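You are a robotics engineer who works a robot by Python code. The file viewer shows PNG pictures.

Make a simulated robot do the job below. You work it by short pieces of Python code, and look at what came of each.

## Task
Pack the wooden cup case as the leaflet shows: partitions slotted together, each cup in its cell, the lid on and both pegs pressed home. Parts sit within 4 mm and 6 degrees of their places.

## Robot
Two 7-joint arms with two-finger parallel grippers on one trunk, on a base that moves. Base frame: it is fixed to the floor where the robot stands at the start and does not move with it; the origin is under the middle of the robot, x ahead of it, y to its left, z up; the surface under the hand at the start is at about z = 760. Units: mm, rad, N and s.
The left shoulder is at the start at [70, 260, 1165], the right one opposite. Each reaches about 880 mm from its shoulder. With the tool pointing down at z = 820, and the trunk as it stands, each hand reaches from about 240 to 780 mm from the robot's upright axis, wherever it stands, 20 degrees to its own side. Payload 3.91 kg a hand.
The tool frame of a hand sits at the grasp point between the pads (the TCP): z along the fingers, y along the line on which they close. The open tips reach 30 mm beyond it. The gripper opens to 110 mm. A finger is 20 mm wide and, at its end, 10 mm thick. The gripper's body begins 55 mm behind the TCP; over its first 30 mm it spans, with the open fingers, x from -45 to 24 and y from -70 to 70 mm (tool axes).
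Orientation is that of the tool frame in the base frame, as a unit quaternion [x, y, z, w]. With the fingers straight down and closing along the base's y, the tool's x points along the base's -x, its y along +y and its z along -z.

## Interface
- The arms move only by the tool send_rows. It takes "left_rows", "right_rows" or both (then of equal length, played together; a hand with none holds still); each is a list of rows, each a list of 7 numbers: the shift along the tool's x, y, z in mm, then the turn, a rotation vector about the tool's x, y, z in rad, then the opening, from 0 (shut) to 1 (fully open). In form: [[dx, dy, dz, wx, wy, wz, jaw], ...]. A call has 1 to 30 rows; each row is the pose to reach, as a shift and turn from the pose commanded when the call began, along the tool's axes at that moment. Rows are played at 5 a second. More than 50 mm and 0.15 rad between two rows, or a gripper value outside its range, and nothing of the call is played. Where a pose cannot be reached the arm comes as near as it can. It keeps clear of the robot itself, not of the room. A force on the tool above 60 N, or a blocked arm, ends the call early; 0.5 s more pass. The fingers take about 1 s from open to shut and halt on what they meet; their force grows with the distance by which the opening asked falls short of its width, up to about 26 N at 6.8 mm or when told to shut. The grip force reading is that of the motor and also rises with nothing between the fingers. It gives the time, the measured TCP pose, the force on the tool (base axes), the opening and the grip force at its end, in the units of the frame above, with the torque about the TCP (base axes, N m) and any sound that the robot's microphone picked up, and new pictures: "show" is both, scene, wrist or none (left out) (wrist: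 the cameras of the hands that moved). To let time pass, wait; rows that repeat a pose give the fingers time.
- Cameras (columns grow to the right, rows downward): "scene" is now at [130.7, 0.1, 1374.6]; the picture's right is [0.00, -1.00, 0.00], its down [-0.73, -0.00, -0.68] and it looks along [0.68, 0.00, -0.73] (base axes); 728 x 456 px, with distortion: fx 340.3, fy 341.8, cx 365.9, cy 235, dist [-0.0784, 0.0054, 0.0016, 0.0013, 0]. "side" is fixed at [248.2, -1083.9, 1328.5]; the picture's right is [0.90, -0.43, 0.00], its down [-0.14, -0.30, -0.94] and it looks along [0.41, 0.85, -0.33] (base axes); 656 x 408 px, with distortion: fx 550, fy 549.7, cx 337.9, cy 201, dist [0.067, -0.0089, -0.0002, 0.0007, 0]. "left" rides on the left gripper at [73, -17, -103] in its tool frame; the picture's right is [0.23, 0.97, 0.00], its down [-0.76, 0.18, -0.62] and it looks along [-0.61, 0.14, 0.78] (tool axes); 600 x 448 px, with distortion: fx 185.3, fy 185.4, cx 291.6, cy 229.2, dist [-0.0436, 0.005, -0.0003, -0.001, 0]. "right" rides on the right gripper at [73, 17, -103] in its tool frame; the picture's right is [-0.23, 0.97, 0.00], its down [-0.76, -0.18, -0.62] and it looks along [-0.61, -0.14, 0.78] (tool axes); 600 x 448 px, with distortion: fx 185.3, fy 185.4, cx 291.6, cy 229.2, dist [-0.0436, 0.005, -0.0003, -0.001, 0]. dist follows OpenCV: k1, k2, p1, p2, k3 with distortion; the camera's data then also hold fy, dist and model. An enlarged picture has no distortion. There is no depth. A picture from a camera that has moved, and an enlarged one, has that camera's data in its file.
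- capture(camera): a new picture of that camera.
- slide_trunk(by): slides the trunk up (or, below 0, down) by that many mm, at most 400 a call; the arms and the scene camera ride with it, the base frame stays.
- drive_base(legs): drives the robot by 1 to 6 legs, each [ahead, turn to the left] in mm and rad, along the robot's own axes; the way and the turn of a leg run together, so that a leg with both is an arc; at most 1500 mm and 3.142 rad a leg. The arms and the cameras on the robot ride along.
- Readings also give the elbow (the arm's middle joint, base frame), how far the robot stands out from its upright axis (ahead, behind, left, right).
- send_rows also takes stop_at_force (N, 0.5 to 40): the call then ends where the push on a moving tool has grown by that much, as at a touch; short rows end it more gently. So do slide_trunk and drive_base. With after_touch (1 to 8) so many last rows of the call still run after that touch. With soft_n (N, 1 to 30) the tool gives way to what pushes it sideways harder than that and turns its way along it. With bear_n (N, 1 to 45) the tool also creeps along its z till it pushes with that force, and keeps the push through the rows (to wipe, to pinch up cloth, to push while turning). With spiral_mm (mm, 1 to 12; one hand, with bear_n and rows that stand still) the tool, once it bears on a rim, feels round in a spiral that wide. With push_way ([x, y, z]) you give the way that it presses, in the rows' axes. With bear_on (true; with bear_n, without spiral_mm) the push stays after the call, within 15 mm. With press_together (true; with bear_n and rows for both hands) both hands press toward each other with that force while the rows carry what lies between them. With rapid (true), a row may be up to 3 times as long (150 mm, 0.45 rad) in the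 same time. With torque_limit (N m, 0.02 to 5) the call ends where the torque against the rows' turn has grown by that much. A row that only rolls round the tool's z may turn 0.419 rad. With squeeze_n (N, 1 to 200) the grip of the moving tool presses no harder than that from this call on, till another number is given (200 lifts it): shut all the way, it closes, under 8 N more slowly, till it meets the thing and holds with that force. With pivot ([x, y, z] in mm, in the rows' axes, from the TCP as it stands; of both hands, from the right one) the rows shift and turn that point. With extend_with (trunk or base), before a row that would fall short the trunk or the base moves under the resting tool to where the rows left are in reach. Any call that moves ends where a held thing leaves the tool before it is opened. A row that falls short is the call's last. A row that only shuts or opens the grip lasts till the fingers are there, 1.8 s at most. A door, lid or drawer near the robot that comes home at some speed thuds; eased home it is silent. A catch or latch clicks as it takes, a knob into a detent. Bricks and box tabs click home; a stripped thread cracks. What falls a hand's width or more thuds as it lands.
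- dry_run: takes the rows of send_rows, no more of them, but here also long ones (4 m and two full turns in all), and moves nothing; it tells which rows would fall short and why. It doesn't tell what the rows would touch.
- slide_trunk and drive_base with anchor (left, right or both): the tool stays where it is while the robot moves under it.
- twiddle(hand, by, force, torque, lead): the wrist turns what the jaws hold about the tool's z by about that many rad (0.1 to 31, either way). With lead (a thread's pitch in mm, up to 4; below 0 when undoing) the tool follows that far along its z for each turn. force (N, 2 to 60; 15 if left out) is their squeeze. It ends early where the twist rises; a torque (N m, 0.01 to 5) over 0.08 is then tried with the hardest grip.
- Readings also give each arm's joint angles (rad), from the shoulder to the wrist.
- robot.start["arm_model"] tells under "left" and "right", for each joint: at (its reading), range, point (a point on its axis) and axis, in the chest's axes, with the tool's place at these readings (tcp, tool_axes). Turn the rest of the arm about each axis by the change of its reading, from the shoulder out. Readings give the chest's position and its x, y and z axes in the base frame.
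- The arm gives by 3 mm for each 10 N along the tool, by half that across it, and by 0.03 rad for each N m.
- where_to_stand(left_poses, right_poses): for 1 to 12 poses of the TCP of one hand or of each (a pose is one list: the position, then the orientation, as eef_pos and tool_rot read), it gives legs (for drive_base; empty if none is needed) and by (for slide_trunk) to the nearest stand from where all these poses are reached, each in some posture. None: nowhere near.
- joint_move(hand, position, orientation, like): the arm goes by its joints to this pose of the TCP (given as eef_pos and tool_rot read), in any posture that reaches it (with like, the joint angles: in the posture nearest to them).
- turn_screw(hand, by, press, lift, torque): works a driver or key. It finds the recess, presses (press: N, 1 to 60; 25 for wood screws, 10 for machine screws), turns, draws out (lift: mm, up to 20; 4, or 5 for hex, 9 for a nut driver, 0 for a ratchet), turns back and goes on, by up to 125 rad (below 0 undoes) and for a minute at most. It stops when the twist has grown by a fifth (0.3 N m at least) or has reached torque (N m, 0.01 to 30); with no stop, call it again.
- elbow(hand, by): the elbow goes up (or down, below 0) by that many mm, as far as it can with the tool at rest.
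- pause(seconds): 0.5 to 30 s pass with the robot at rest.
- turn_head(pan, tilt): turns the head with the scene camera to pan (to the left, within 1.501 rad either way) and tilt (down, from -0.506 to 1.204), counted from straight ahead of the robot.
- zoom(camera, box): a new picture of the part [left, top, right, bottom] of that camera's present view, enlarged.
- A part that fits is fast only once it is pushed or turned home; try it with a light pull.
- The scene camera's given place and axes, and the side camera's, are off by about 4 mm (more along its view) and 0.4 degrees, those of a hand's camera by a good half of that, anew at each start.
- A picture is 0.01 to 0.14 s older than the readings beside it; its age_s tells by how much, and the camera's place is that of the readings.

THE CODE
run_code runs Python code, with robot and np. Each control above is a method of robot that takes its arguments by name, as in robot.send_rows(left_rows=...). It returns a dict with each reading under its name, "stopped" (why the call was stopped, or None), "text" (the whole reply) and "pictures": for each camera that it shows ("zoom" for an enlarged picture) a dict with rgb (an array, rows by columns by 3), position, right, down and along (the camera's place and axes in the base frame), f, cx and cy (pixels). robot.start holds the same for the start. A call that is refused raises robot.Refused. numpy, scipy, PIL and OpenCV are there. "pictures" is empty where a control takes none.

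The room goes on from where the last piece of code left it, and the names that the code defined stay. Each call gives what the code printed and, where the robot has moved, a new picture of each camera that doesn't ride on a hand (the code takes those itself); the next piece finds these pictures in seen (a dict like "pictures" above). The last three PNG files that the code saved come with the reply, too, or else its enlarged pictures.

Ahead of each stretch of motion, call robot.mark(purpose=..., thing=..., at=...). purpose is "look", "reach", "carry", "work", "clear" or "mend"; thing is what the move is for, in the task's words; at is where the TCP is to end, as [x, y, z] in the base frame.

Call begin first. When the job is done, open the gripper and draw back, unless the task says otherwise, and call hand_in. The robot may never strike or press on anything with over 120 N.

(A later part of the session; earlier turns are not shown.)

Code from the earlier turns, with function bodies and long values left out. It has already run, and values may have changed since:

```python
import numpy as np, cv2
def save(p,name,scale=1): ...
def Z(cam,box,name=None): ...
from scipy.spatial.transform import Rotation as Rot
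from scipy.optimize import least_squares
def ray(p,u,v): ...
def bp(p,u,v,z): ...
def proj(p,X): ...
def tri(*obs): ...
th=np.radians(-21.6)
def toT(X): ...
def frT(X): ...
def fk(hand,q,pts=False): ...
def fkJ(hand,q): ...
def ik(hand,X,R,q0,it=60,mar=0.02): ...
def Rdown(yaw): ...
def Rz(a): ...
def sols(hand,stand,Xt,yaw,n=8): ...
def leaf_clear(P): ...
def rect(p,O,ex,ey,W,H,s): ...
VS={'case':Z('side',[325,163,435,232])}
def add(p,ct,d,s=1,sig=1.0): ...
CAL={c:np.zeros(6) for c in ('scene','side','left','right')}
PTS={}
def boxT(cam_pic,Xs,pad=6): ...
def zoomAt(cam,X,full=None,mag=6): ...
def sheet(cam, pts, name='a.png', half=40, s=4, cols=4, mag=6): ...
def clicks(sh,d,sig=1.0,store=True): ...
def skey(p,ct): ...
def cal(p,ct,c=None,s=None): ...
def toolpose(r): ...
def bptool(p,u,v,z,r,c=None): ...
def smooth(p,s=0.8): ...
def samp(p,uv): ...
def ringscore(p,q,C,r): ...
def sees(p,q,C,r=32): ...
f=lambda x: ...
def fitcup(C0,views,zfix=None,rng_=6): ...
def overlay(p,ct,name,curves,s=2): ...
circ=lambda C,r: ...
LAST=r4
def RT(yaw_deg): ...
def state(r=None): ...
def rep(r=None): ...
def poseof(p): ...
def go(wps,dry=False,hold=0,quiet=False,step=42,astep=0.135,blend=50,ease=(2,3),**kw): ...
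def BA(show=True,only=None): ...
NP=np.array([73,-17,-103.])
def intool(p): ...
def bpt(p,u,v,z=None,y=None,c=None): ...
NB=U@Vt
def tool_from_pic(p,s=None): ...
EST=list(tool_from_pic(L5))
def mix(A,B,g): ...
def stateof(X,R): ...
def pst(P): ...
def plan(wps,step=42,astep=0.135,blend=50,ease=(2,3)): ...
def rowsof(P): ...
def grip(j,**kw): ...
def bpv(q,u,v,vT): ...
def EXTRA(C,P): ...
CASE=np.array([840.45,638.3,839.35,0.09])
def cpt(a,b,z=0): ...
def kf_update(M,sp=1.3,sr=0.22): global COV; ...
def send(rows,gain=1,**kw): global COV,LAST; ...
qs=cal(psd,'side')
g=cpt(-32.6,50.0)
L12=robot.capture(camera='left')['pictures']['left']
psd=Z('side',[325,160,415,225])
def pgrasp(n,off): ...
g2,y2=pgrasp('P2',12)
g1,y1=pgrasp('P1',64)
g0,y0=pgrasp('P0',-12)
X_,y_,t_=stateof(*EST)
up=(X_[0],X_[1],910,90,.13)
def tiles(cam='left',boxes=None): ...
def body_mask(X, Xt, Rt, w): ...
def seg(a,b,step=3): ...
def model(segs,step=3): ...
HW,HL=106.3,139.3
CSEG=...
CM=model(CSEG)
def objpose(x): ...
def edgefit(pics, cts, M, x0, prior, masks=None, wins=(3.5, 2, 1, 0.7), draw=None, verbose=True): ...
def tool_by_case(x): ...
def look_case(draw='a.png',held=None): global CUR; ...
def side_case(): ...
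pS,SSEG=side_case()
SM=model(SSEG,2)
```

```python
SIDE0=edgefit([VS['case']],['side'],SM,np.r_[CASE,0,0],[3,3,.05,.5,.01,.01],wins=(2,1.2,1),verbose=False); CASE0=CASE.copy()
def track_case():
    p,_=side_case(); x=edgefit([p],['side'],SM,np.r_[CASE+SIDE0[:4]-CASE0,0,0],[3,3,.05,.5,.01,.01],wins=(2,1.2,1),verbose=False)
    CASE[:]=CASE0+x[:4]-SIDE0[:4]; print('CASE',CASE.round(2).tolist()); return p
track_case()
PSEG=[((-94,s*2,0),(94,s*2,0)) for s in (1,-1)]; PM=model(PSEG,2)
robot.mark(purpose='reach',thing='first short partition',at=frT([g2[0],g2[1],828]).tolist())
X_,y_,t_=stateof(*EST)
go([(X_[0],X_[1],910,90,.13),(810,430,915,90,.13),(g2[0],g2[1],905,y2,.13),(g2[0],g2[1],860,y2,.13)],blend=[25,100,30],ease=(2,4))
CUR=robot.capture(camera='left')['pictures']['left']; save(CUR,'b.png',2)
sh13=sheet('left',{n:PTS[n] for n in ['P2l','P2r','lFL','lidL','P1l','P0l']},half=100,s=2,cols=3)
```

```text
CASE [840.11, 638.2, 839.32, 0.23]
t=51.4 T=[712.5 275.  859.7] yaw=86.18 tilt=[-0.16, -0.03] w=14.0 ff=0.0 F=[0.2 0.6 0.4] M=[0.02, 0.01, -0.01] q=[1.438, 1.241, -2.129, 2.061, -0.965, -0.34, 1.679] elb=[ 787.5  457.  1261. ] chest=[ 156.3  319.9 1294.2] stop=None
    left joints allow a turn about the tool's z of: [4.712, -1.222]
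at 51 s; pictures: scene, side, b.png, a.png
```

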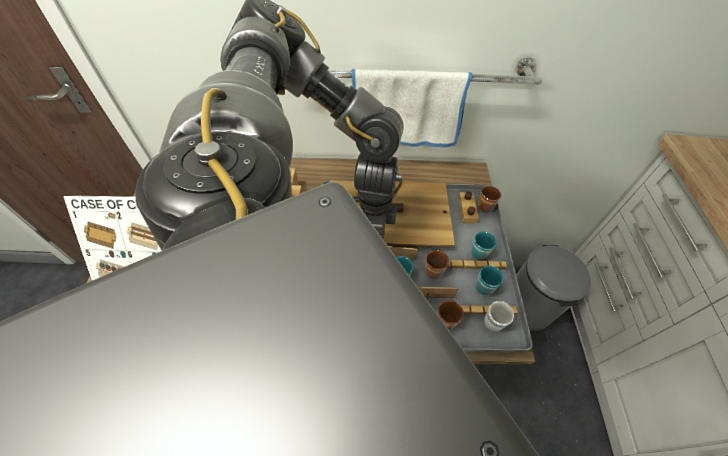

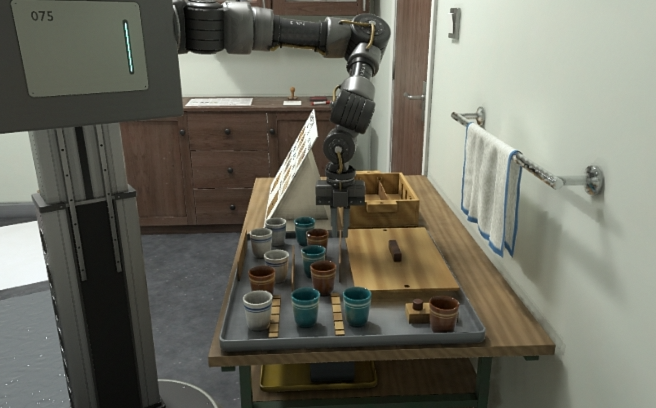

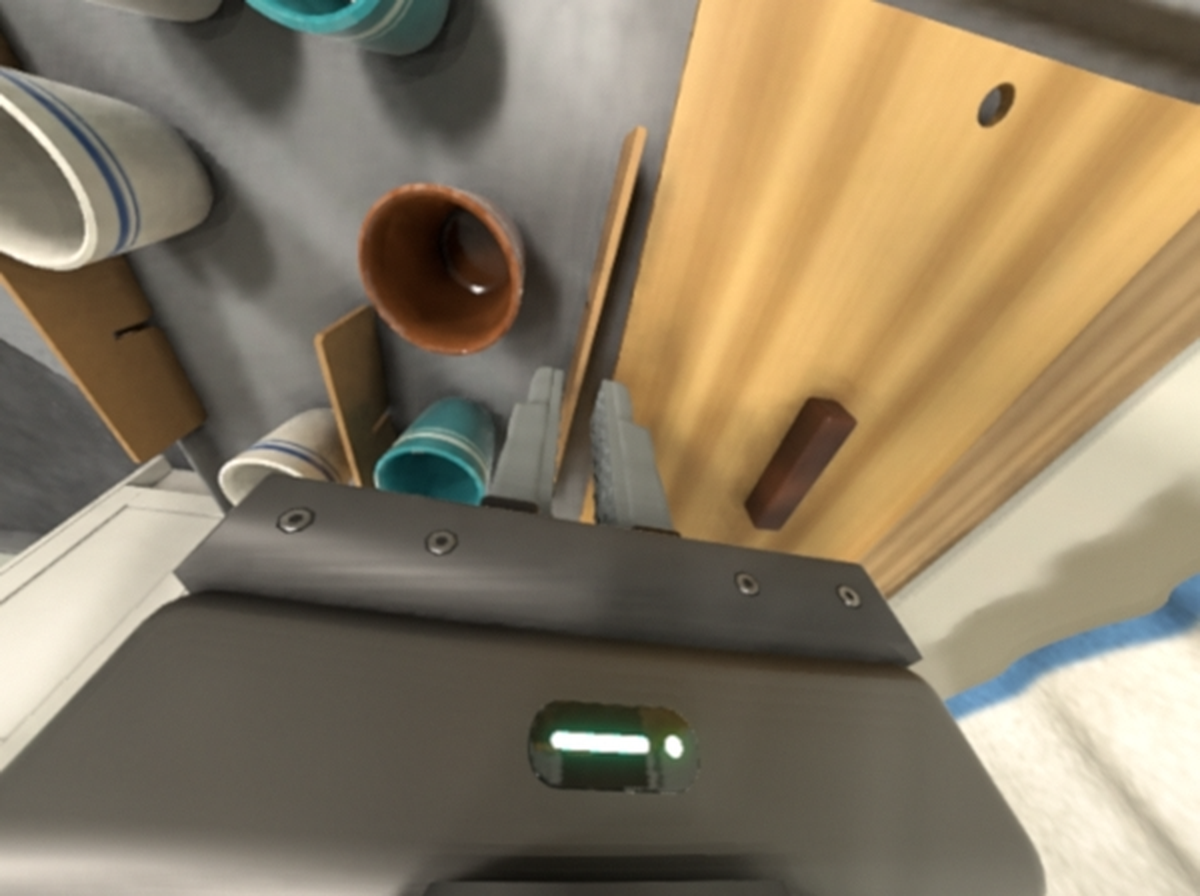

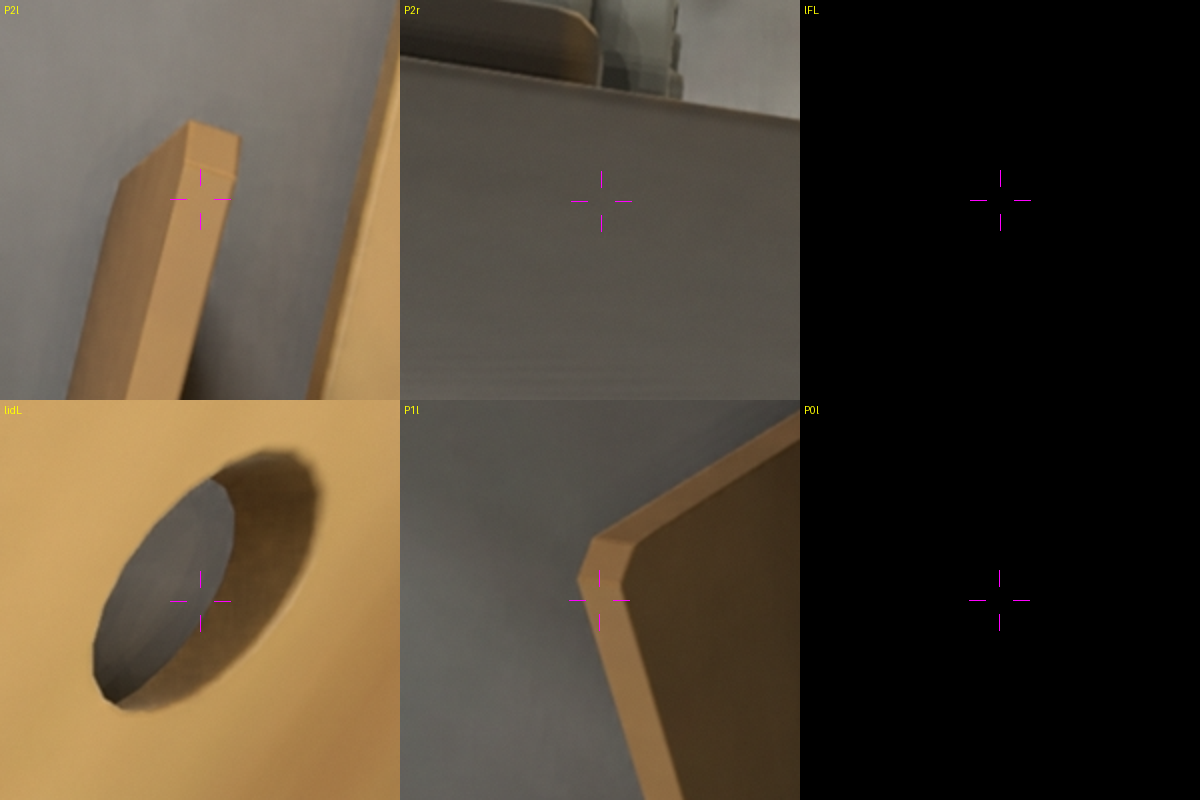

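```python
clicks(sh13,dict(P2l=(210,168),lidL=(208,581),P1l=(600,583)),sig=2)
BA(only=['P2l','P2r','P1l','P1r'])
T_=tool_from_pic(CUR); print(pst(T_),'|',pst(EST)); kf_update(T_,1.0,0.15); print(pst(EST))
g2,y2=pgrasp('P2',12)
go([(g2[0],g2[1],850,y2,.13),(g2[0],g2[1],827.5,y2,.13)],step=15,blend=5,ease=(1,2))
r_=grip(0)
assert 1<r_['left_gripper_width']<4
pg=zoomAt('left',PTS['P2l']); save(pg,'b.png',2)
robot.mark(purpose='carry',thing='first short partition',at=frT([852,704,832]).tolist())
g=cpt(12,66)
path=[(g2[0],g2[1],918,y2,0),(850,430,920,20,0),(g[0],g[1],918,CASE[3],0),(g[0],g[1],908,CASE[3],0)]
go(path,blend=[25,80,10],ease=(2,4))
x_,T_=look_case('c.png')
Xt,Rt=T_
sh14=sheet('left',dict(end=Xt+Rt@np.array([83,0,15]),mid=Xt+Rt@np.array([25,0,15]),guide=frT(cpt(95,66,-13))),half=100,s=2,cols=3)
```

```text
scene [-2.6 -0.1 -7.6] [-0.02, 0.12, -0.08] sd [1.  1.3 1. ]
side [ 0.8 -0.6 -2.6] [0.16, -0.21, -0.24] sd [1.4 1.2 1.7]
left [ 1.6 -0.   3.6] [-0.05, 0.07, 0.07] sd [0.5 0.6 0.9]
P1l [603.1 274.1 812.3] sd [0.4 0.5 0.8]
P1r [603.7  84.1 812.3] sd [0.5 0.5 0.8]
P2l [719.4 359.2 812.4] sd [0.5 0.5 0.8]
P2r [705.3 169.7 812.5] sd [0.4 0.4 0.8]
rms 0.53 big []
stations [('left', [-1.2, 0.6, 1.7, -0.5, -0.5, -0.2])]
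[713.1 275.3 860. ] yaw 86.16 tilt [-0.11, 0.01] | [713.2 275.6 859.9] yaw 85.84 tilt [-0.03, 0.01]
[713.4 275.5 860. ] yaw 85.92 tilt [-0.06, 0.01]
t=52.7 T=[715.7 275.6 827.8] yaw=85.77 tilt=[0.0, 0.0] w=14.0 ff=0.1 F=[0.1 0.8 0. ] M=[0.02, -0.01, 0.02] q=[1.344, 1.203, -2.135, 1.981, -0.864, -0.36, 1.614] elb=[ 789.2  443.  1242.5] chest=[ 156.4  320.3 1294.2] stop=None
    left joints allow a turn about the tool's z of: [4.538, -1.396]
t=53.2 T=[715.9 275.7 827.6] yaw=85.77 tilt=[-0.09, 0.07] w=2.0 ff=26.2 F=[-0.2 -0.4 -0.4] M=[0.01, -0.01, 0.0] q=[1.342, 1.203, -2.135, 1.981, -0.862, -0.358, 1.613] elb=[ 789.2  443.  1242.5] chest=[ 156.4  320.3 1294.2] stop=None
    left joints allow a turn about the tool's z of: [4.538, -1.396]
t=57.7 T=[853.4 705.  907.7] yaw=0.04 tilt=[-0.02, 0.11] w=1.8 ff=26.1 F=[ 0.3  0.1 -0.5] M=[0.01, -0.02, 0.02] q=[1.491, 2.007, -2.096, 1.253, -1.007, 0.208, -1.251] elb=[ 645.6  696.8 1287.5] chest=[ 156.5  320.4 1293.7] stop=None
    left joints allow a turn about the tool's z of: [2.269, -4.538]
fit [840.8, 639.03, 837.03, 0.15, -0.16, -0.02] sd [0.06, 0.2, 0.18, 0.04, 0.12, 0.09] n 679 med|r| 0.09
tool by case [852.1 705.3 909. ] yaw 0.11 tilt [-0.08, 0.35] | EST [852.3 704.3 908. ] yaw 0.20 tilt [-0.01, 0.01]
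at 58 s; pictures: scene, side, b.png, c.png, a.png
```

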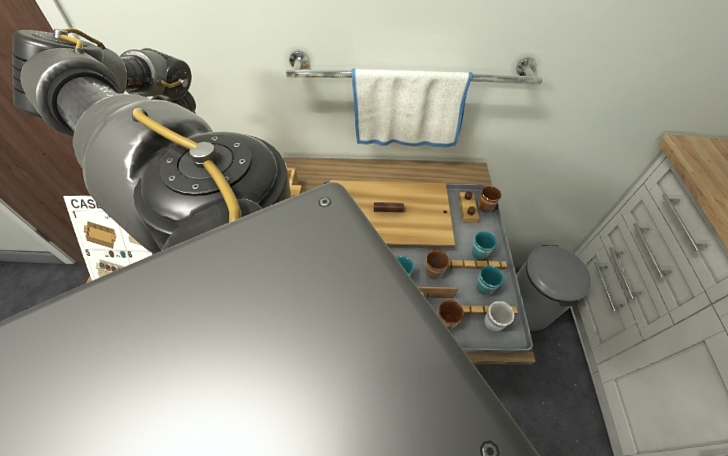

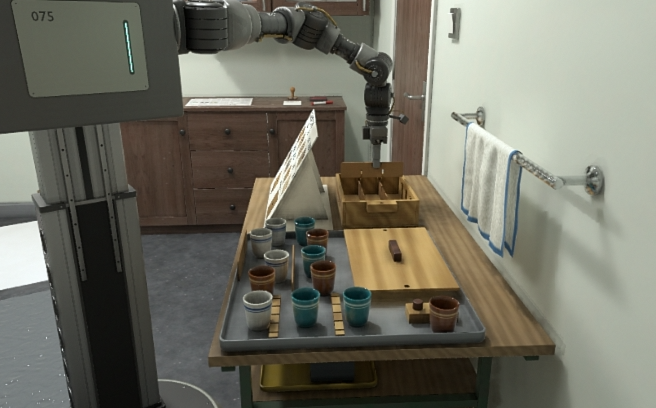

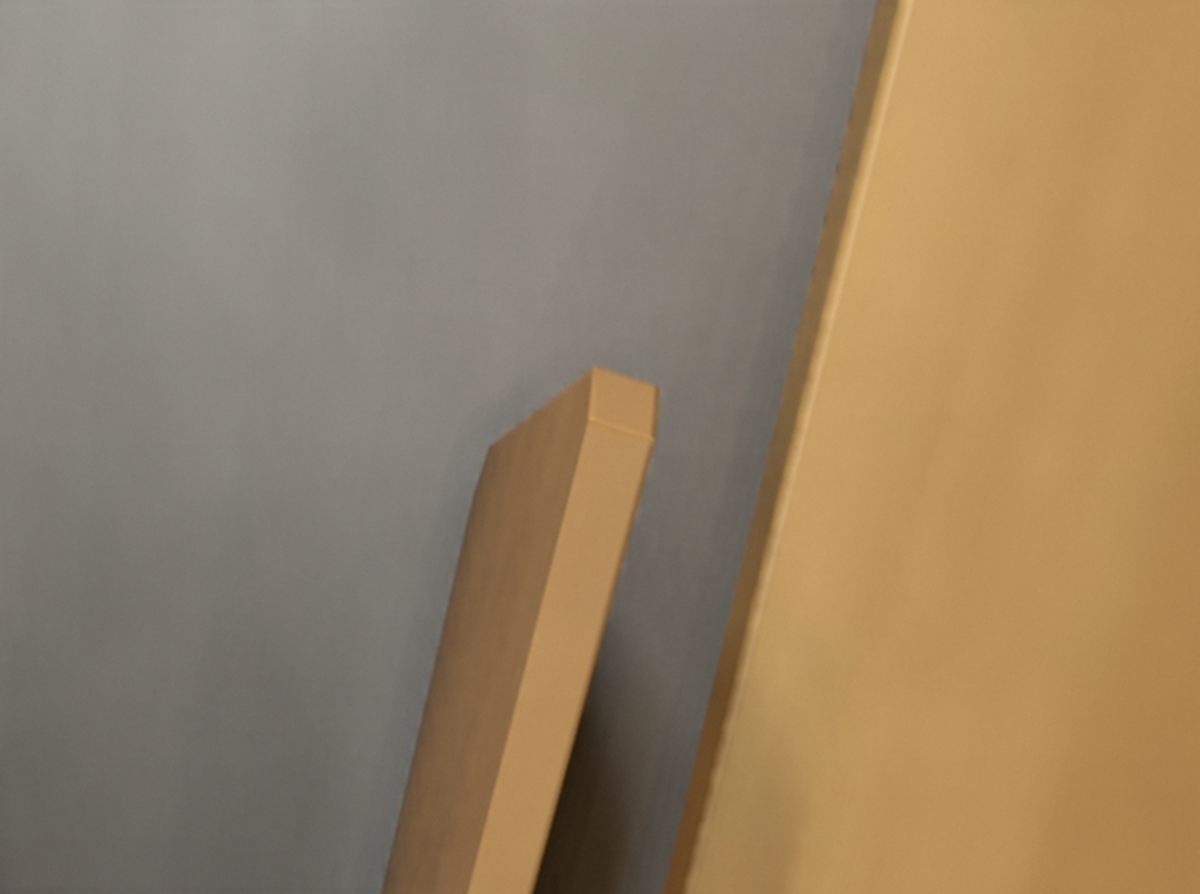

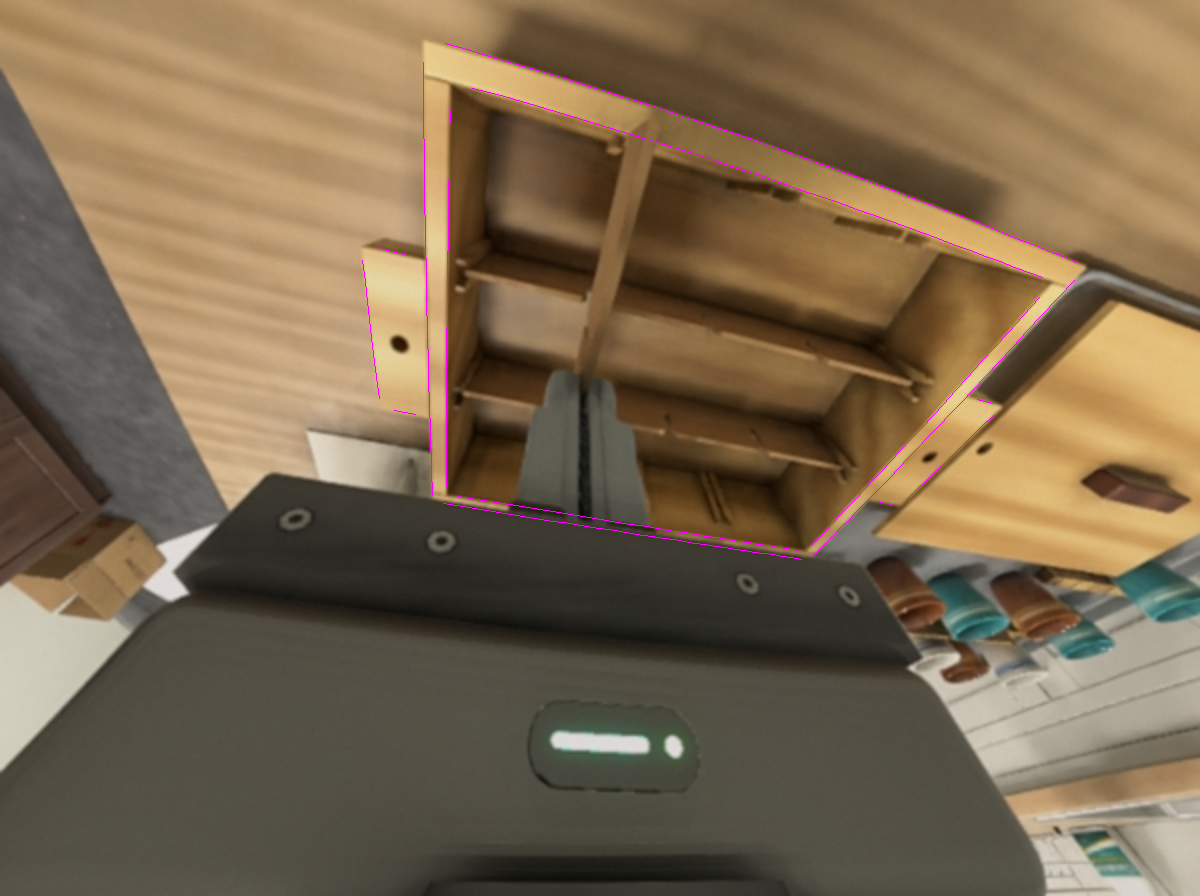

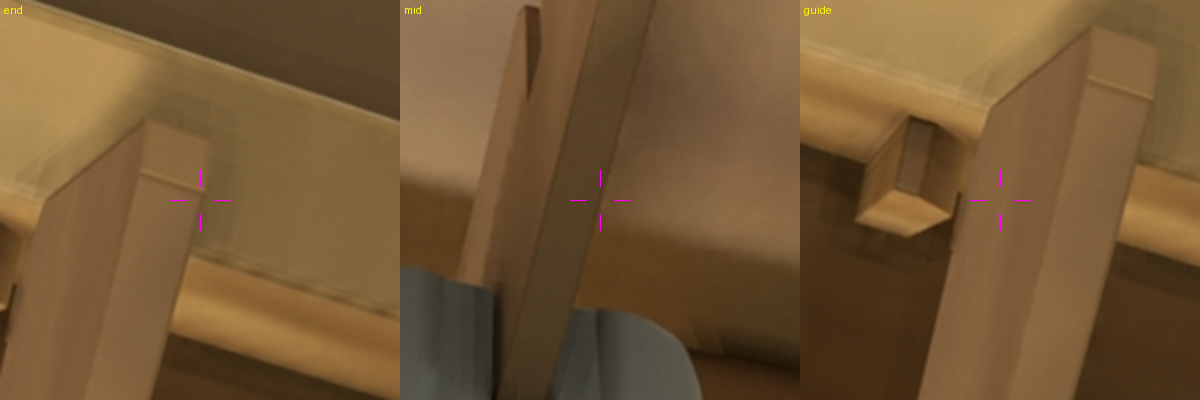

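```python
c_=clicks(sh14,dict(end=(172,180),mid=(575,200)),store=False)
for n in c_: print(n,bpt(c_[n][0],c_[n][2],c_[n][3],15.1))
print('at grasp',bpt(pg,621/2-.25,429/2-.25,15.1))
psd=Z('side',[328,150,418,205]); 
FACE=[((-93,-2,0),(-5,-2,0)),((30,-2,0),(93,-2,0)),((-97,-2,-4),(-97,-2,-44)),((97,2,-4),(97,2,-44)),((-92,-2,-48),(-39,-2,-48)),((-27,-2,-48),(27,-2,-48)),((39,-2,-48),(92,-2,-48))]
FM=model(FACE,1.5)
def side_part(p,x0):
    x=edgefit([p],['side'],FM,x0,[3,.05,3,.05,.05,1],wins=(2.5,1.5,1)); O,R=objpose(x)
    overlay(p,'side','a.png',[O+np.array(s_)@R.T for s_ in FACE]); return x
xs=side_part(psd,[840.5,705.5,893.5,0.2,0,0]); print('side cam case centre u',CASE[0]+SIDE0[0]-CASE0[0]-66*np.radians(CASE[3]))
```

```text
end [82.8 -0.2 15.1]
mid [22.9 -0.1 15.1]
at grasp [82.8 -0.1 15.1]
fit [840.27, 705.5, 895.08, 0.2, 0.0, 0.0] sd [0.2, 0.05, 0.1, 0.05, 0.05, 0.1] n 258 med|r| 0.19
side cam case centre u 839.6350217566667
at 58 s; pictures: a.png
```

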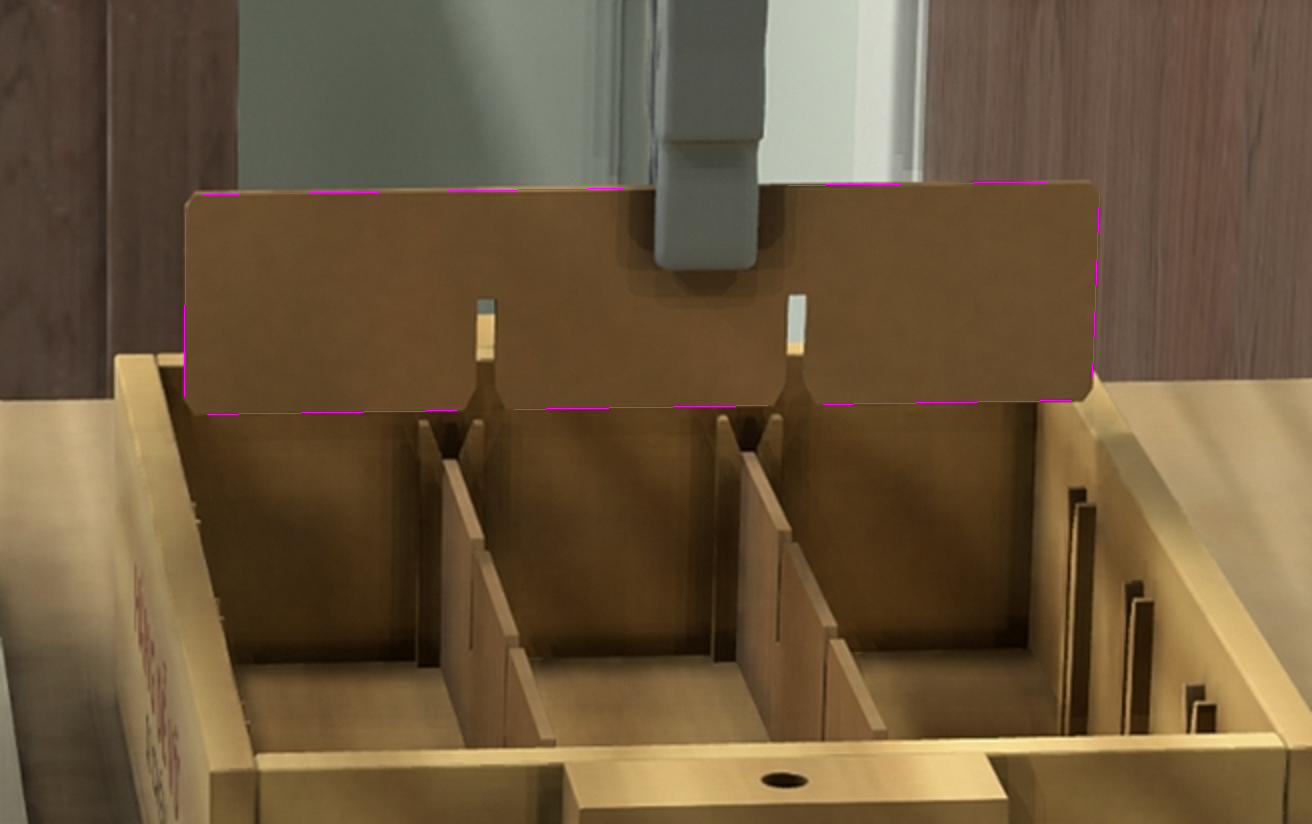

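```python
kf_update(T_,1.0,0.15)
g=cpt(12.0,65.85)
robot.mark(purpose='carry',thing='first short partition',at=frT([g[0],g[1],832]).tolist())
go([(g[0],g[1],904,CASE[3],0),(g[0],g[1],831.3,CASE[3],0)],step=5,blend=2,ease=(0,1),stop_at_force=8)
L_=robot.capture(camera='left')['pictures']['left']; save(L_,'a.png',2)
psd=track_case(); save(psd,'c.png',2)
```

```text
t=61.3 T=[852.6 703.6 831.3] yaw=0.04 tilt=[0.09, 0.13] w=1.8 ff=26.1 F=[-0.1 -1.2  3.3] M=[-0.01, 0.04, -0.03] q=[1.791, 1.932, -2.562, 1.112, -0.815, 0.244, -1.229] elb=[ 663.4  678.6 1242.1] chest=[ 156.   320.4 1294. ] stop=None
    left joints allow a turn about the tool's z of: [1.745, -4.887]
CASE [839.96, 638.04, 839.34, 0.24]
at 61 s; pictures: scene, side, a.png, c.png
```

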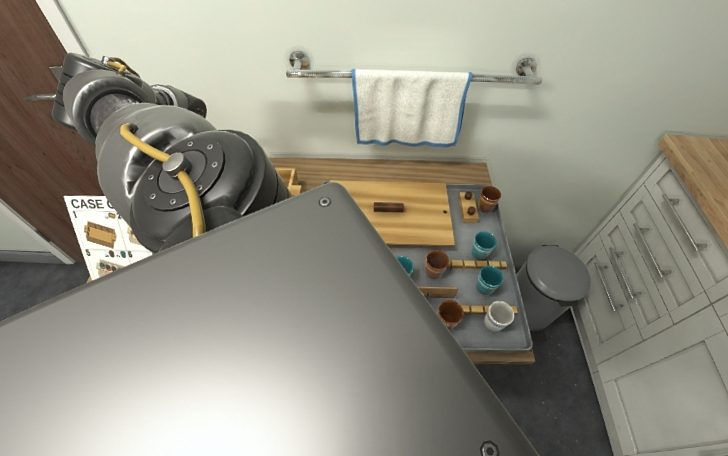

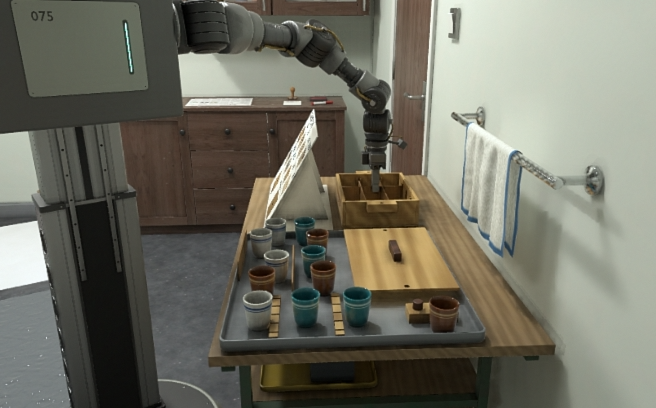

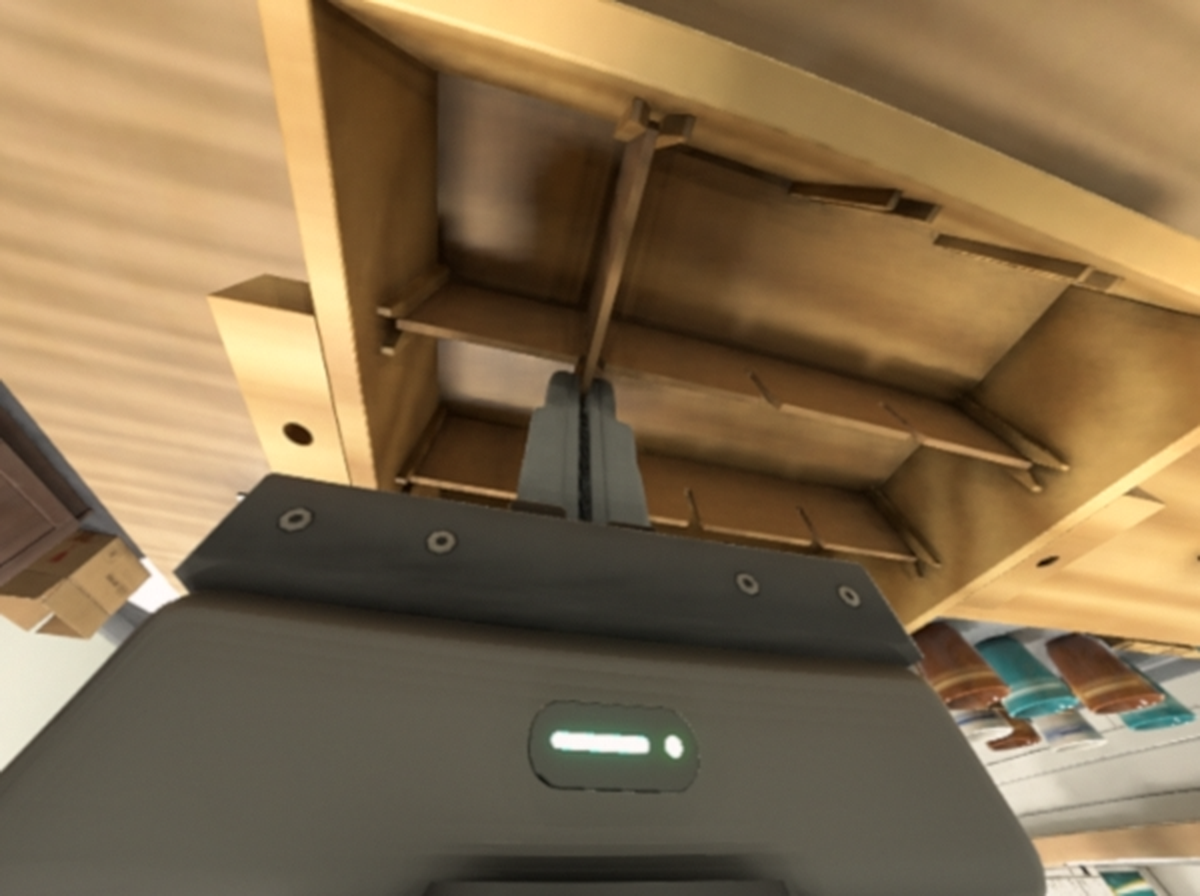

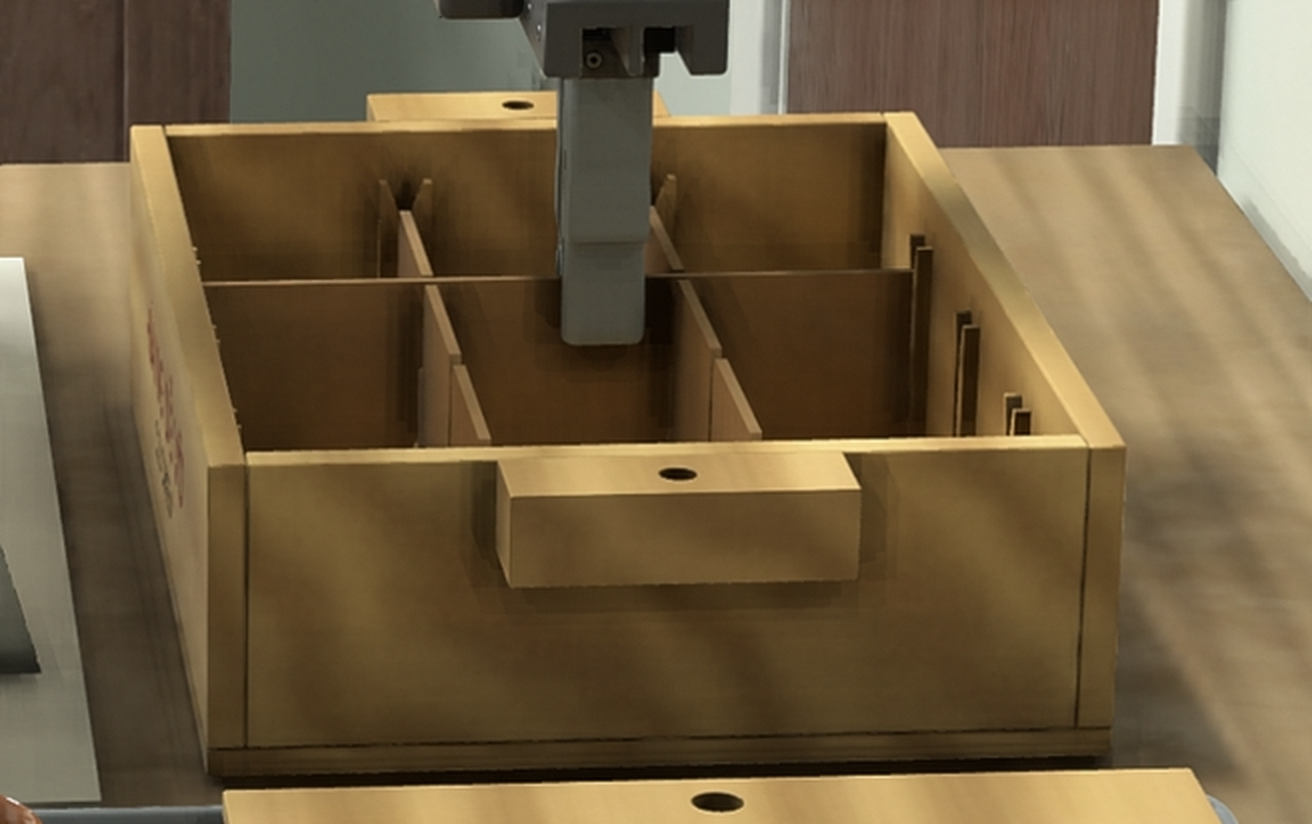

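```python
HP=[(x,y,z,4) for x in(-45,24) for y in(-75,0,75) for z in(-55,-120)]+[(80,-17,-108,28)]+[(0,0,z,58) for z in(-150,-200,-250)]+[(0,y,30,12) for y in(-15,15)]
HP=np.array(HP,float)
def clearance(wps,extra=None,**kw):
    P=plan(wps,step=10,astep=.05,**kw); H=HP if extra is None else np.vstack([HP,extra]); best=[1e9,1e9]
    for p in P:
        X,R=poseof(p); pts=np.array([toT(q) for q in X+H[:,:3]@R.T])
        for a,b,v0,v1 in [((524,760.),(670,1026.),483,917),((700,760.),(655,990.),540,860)]:
            a=np.array(a);d=np.array(b)-a; t=np.clip(((pts[:,[0,2]]-a)@d)/(d@d),0,1); q=a+t[:,None]*d
            dv=np.maximum(0,np.maximum(v0-pts[:,1],pts[:,1]-v1)); best[0]=min(best[0],np.min(np.sqrt(((pts[:,[0,2]]-q)**2).sum(1)+dv**2)-H[:,3]))
        m=pts[:,1]<560
        if m.any(): best[1]=min(best[1],np.min(1008-pts[m,0]-H[m,3]))
    print('clear: leaflet %.0f towel %.0f'%tuple(best)); return min(best)
robot.mark(purpose='clear',thing='first short partition',at=frT([852,704,900]).tolist())
grip(0.12)
g1,y1=pgrasp('P1',64)
robot.mark(purpose='reach',thing='second short partition',at=frT([g1[0],g1[1],824]).tolist())
X_,y_,t_=stateof(*EST)
path=[(X_[0],X_[1],905,y_,.12),(830,420,910,35,.12),(g1[0],g1[1],900,y1,.12),(g1[0],g1[1],864,y1,.12)]
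assert clearance(path,blend=[25,100,25])>25
go(path,blend=[25,100,25],ease=(2,4))
CUR=robot.capture(camera='left')['pictures']['left']; save(CUR,'b.png',2)
sh15=sheet('left',{n:PTS[n] for n in ['P1l','P0r','P0l','lFR']},half=100,s=2,cols=2)
```

```text
t=62.1 T=[852.9 704.2 831.5] yaw=0.04 tilt=[0.09, 0.13] w=13.0 ff=0.1 F=[ 0.2 -0.7 -0.4] M=[-0.03, 0.01, 0.03] q=[1.792, 1.93, -2.566, 1.11, -0.813, 0.244, -1.229] elb=[ 663.4  675.5 1243.4] chest=[ 156.4  320.3 1294. ] stop=None
    left joints allow a turn about the tool's z of: [1.745, -4.887]
clear: leaflet 60 towel 77
t=66.4 T=[602.6 241.9 863.7] yaw=90.09 tilt=[-0.06, -0.09] w=13.0 ff=0.1 F=[-0.3  0.2 -0.5] M=[0.03, -0.02, 0.0] q=[1.368, 0.967, -2.121, 2.304, -1.07, -0.55, 2.248] elb=[ 788.1  355.2 1231.3] chest=[ 156.3  320.  1294.2] stop=None
    left joints allow a turn about the tool's z of: [5.236, -0.698]
at 66 s; pictures: scene, side, b.png, a.png
```

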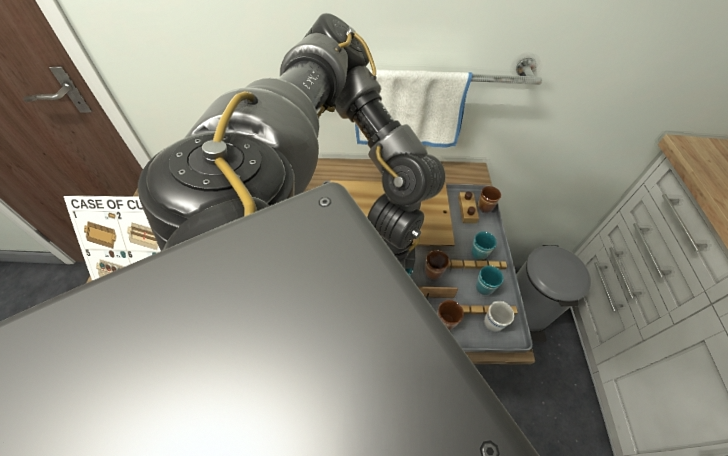

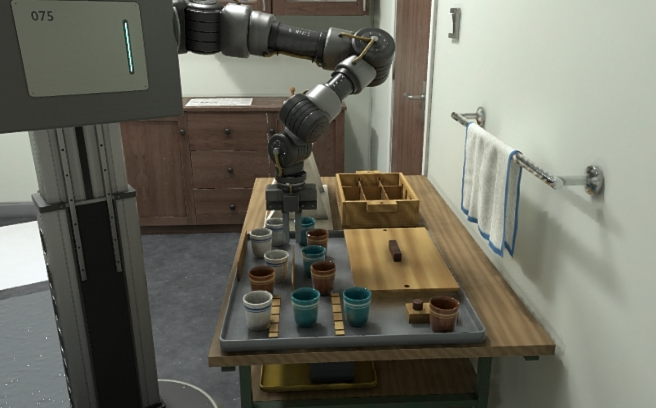

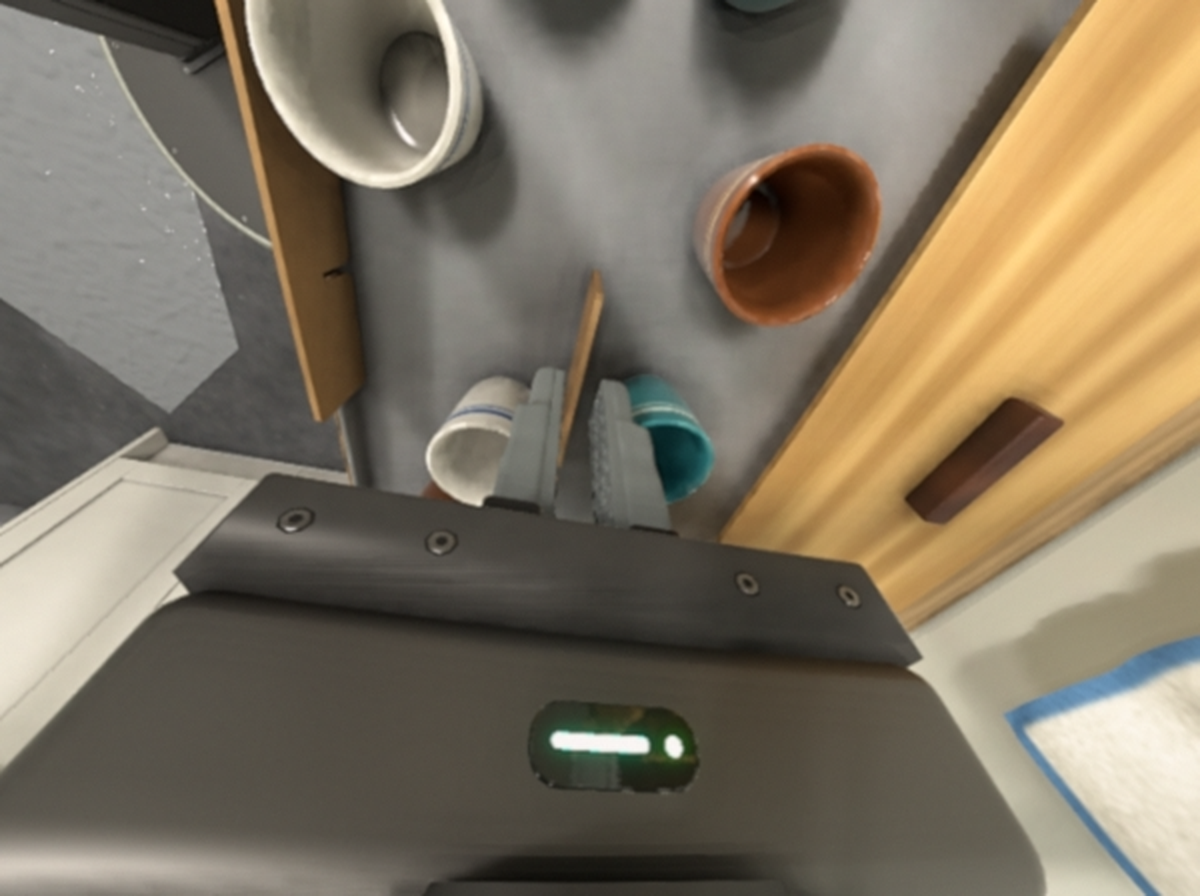

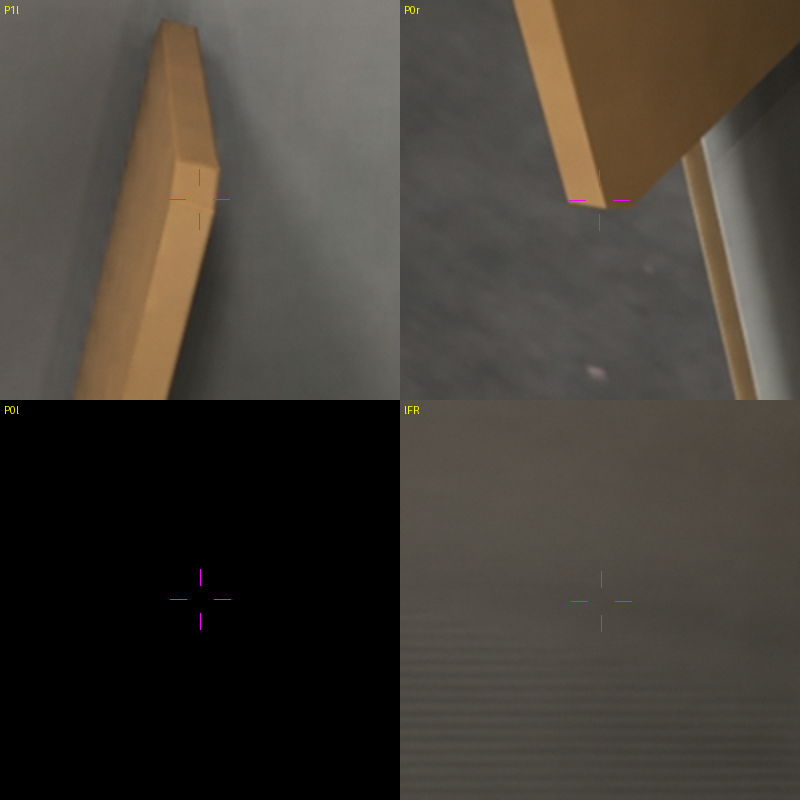

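```python
clicks(sh15,dict(P1l=(193,204),P0r=(587,204)),sig=2)
BA(show=False); T_=tool_from_pic(CUR); print(pst(T_),'|',pst(EST)); kf_update(T_,1.0,0.15)
g1,y1=pgrasp('P1',64); print(g1,y1)
go([(g1[0],g1[1],852,y1,.12),(g1[0],g1[1],824.3,y1,.12)],step=15,blend=5,ease=(1,2))
r_=grip(0)
assert 1<r_['left_gripper_width']<4
Xt,Rt=EST; pg=zoomAt('left',Xt+Rt@np.array([31,0,12])); save(pg,'b.png',2)
g=cpt(64,-66)
robot.mark(purpose='carry',thing='second short partition',at=frT([g[0],g[1],829]).tolist())
path=[(g1[0],g1[1],915,y1,0),(850,400,917,30,0),(g[0],g[1],915,CASE[3],0),(g[0],g[1],905,CASE[3],0)]
assert clearance(path,extra=[(-161,0,12,3),(-161,0,60,3)],blend=[25,80,10])>20
go(path,blend=[25,80,10],ease=(2,4))
x_,T_=look_case('c.png')
Xt,Rt=T_
sh16=sheet('left',dict(end=Xt+Rt@np.array([31,0,12])),half=100,s=2,cols=3,name='b.png')
psd=Z('side',[332,155,430,215]); xs=side_part(psd,[toT(Xt)[0]-64,toT(Xt)[1],toT(Xt)[2]-12,0.2,0,0]); print('side cam case centre u',CASE[0]+SIDE0[0]-CASE0[0]+66*np.radians(CASE[3]))
```

```text
[602.5 241.5 862.5] yaw 90.16 tilt [0.0, -0.02] | [603.1 242.9 864. ] yaw 90.15 tilt [-0.0, -0.0]
[603.2 243.  812.4] 90.15257804673311
t=67.6 T=[603.8 243.3 826.1] yaw=90.09 tilt=[-0.06, -0.09] w=13.0 ff=0.1 F=[ 0.9  0.6 -0.5] M=[0.02, -0.02, -0.02] q=[1.281, 0.951, -2.142, 2.201, -0.956, -0.59, 2.133] elb=[ 780.6  354.6 1208.1] chest=[ 157.1  318.9 1292.2] stop=None
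    left joints allow a turn about the tool's z of: [5.061, -0.873]
t=68.2 T=[603.9 243.1 826.1] yaw=90.09 tilt=[-0.06, -0.09] w=2.1 ff=26.3 F=[-0.4  0.7  0.4] M=[-0.01, -0.04, -0.01] q=[1.281, 0.951, -2.142, 2.201, -0.955, -0.588, 2.131] elb=[ 780.6  354.6 1208.1] chest=[ 157.1  319.  1292.2] stop=None
    left joints allow a turn about the tool's z of: [5.061, -0.873]
clear: leaflet 51 towel 13
Traceback (most recent call last):
  File "code41", line 12, in <module>
    assert clearance(path,extra=[(-161,0,12,3),(-161,0,60,3)],blend=[25,80,10])>20
           ^^^^^^^^^^^^^^^^^^^^^^^^^^^^^^^^^^^^^^^^^^^^^^^^^^^^^^^^^^^^^^^^^^^^^^^
AssertionError
at 68 s; pictures: scene, side, b.png
```

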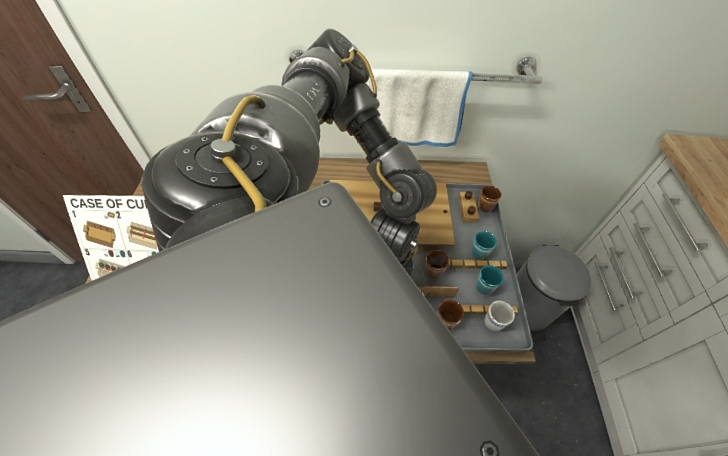

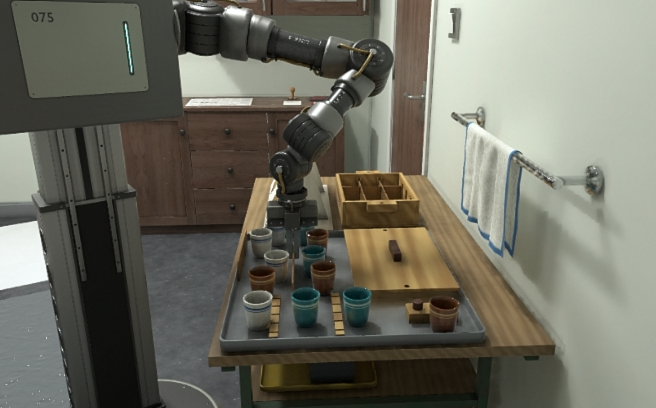

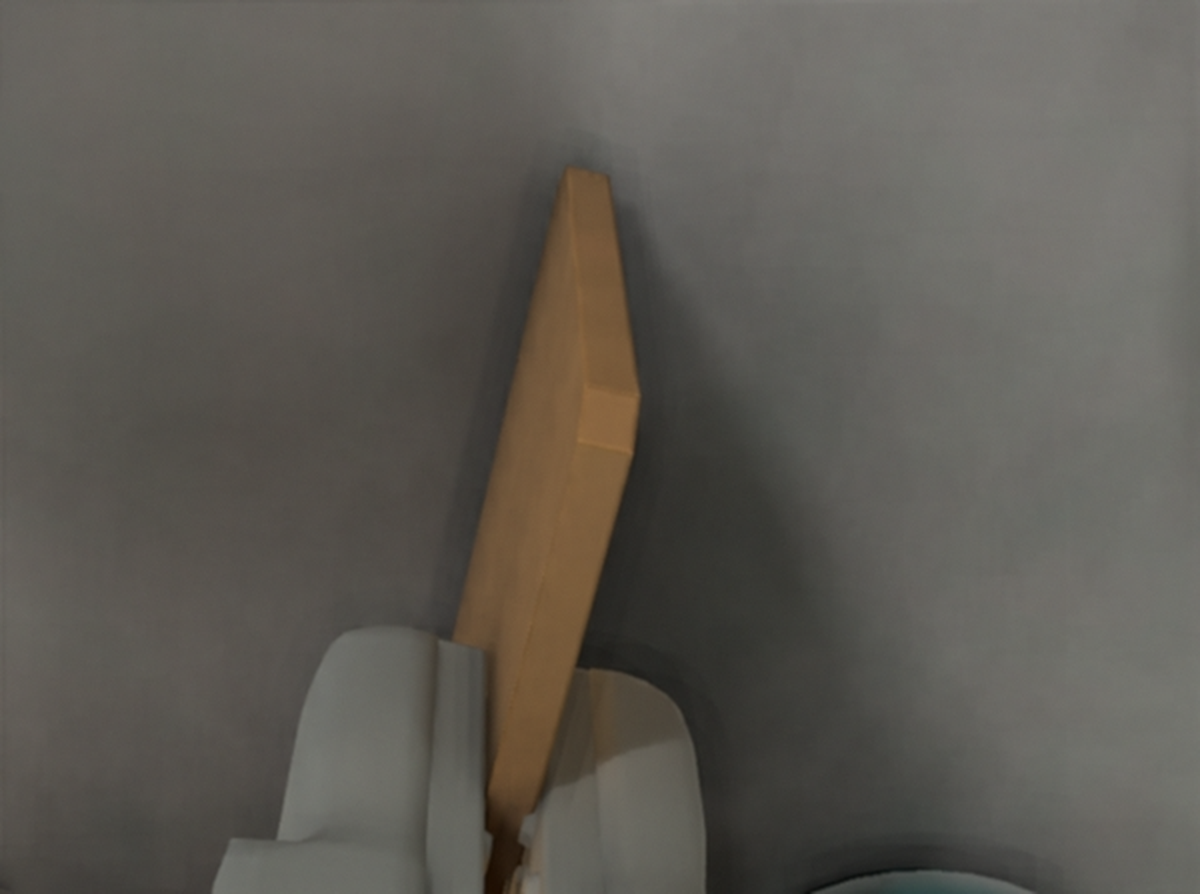

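```python
g=cpt(64,0)
robot.mark(purpose='carry',thing='second short partition',at=frT([g[0],g[1],829]).tolist())
path=[(g1[0],g1[1],915,y1,0),(835,390,917,35,0),(g[0],g[1],915,CASE[3],0),(g[0],g[1],905,CASE[3],0)]
assert clearance(path,extra=[(-161,0,12,3),(-161,0,60,3)],blend=[25,80,10])>20
assert 'every row' in go(path+[(g[0],g[1],829,CASE[3],0)],dry=True)
go(path,blend=[25,80,10],ease=(2,4))
x_,T_=look_case('c.png')
Xt,Rt=T_
sh16=sheet('left',dict(end=Xt+Rt@np.array([31,0,12])),half=100,s=2,cols=3,name='b.png')
FACE=[((-93,-2,0),(-20,-2,0)),((-20,-2,0),(0,-2,0)),((25,-2,0),(50,-2,0)),((-97,-2,-4),(-97,-2,-44)),((97,2,-4),(97,2,-44)),((-92,-2,-48),(-39,-2,-48)),((-27,-2,-48),(27,-2,-48)),((39,-2,-48),(92,-2,-48))]; FM=model(FACE,1.5)
psd=Z('side',[330,152,425,212]); xs=side_part(psd,[toT(Xt)[0]-64,toT(Xt)[1],toT(Xt)[2]-12,0.2,0,0]); print('side cam case centre u',CASE[0]+SIDE0[0]-CASE0[0])
```

```text
clear: leaflet 40 towel 39
20 rows: every row is in reach
t=72.4 T=[907.1 638.7 906.1] yaw=0.17 tilt=[0.0, 0.0] w=1.8 ff=26.2 F=[ 0.7 -0.4  0.4] M=[0.02, 0.03, -0.02] q=[1.454, 1.827, -2.079, 1.189, -0.995, 0.246, -1.121] elb=[ 695.8  652.8 1285.8] chest=[ 157.5  319.  1292.5] stop=None
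    left joints allow a turn about the tool's z of: [2.094, -4.363]
fit [841.81, 637.75, 838.58, 0.29, -0.12, 0.07] sd [0.08, 0.25, 0.13, 0.06, 0.13, 0.13] n 666 med|r| 0.12
tool by case [904.2 639.3 905.6] yaw 0.19 tilt [0.02, 0.14] | EST [904.4 638.3 905.2] yaw 0.22 tilt [0.0, 0.01]
fit [840.51, 639.26, 894.24, 0.2, 0.0, -0.23] sd [0.19, 0.05, 0.1, 0.05, 0.05, 0.1] n 233 med|r| 0.09
side cam case centre u 839.745897579405
at 72 s; pictures: scene, side, c.png, b.png, a.png
```

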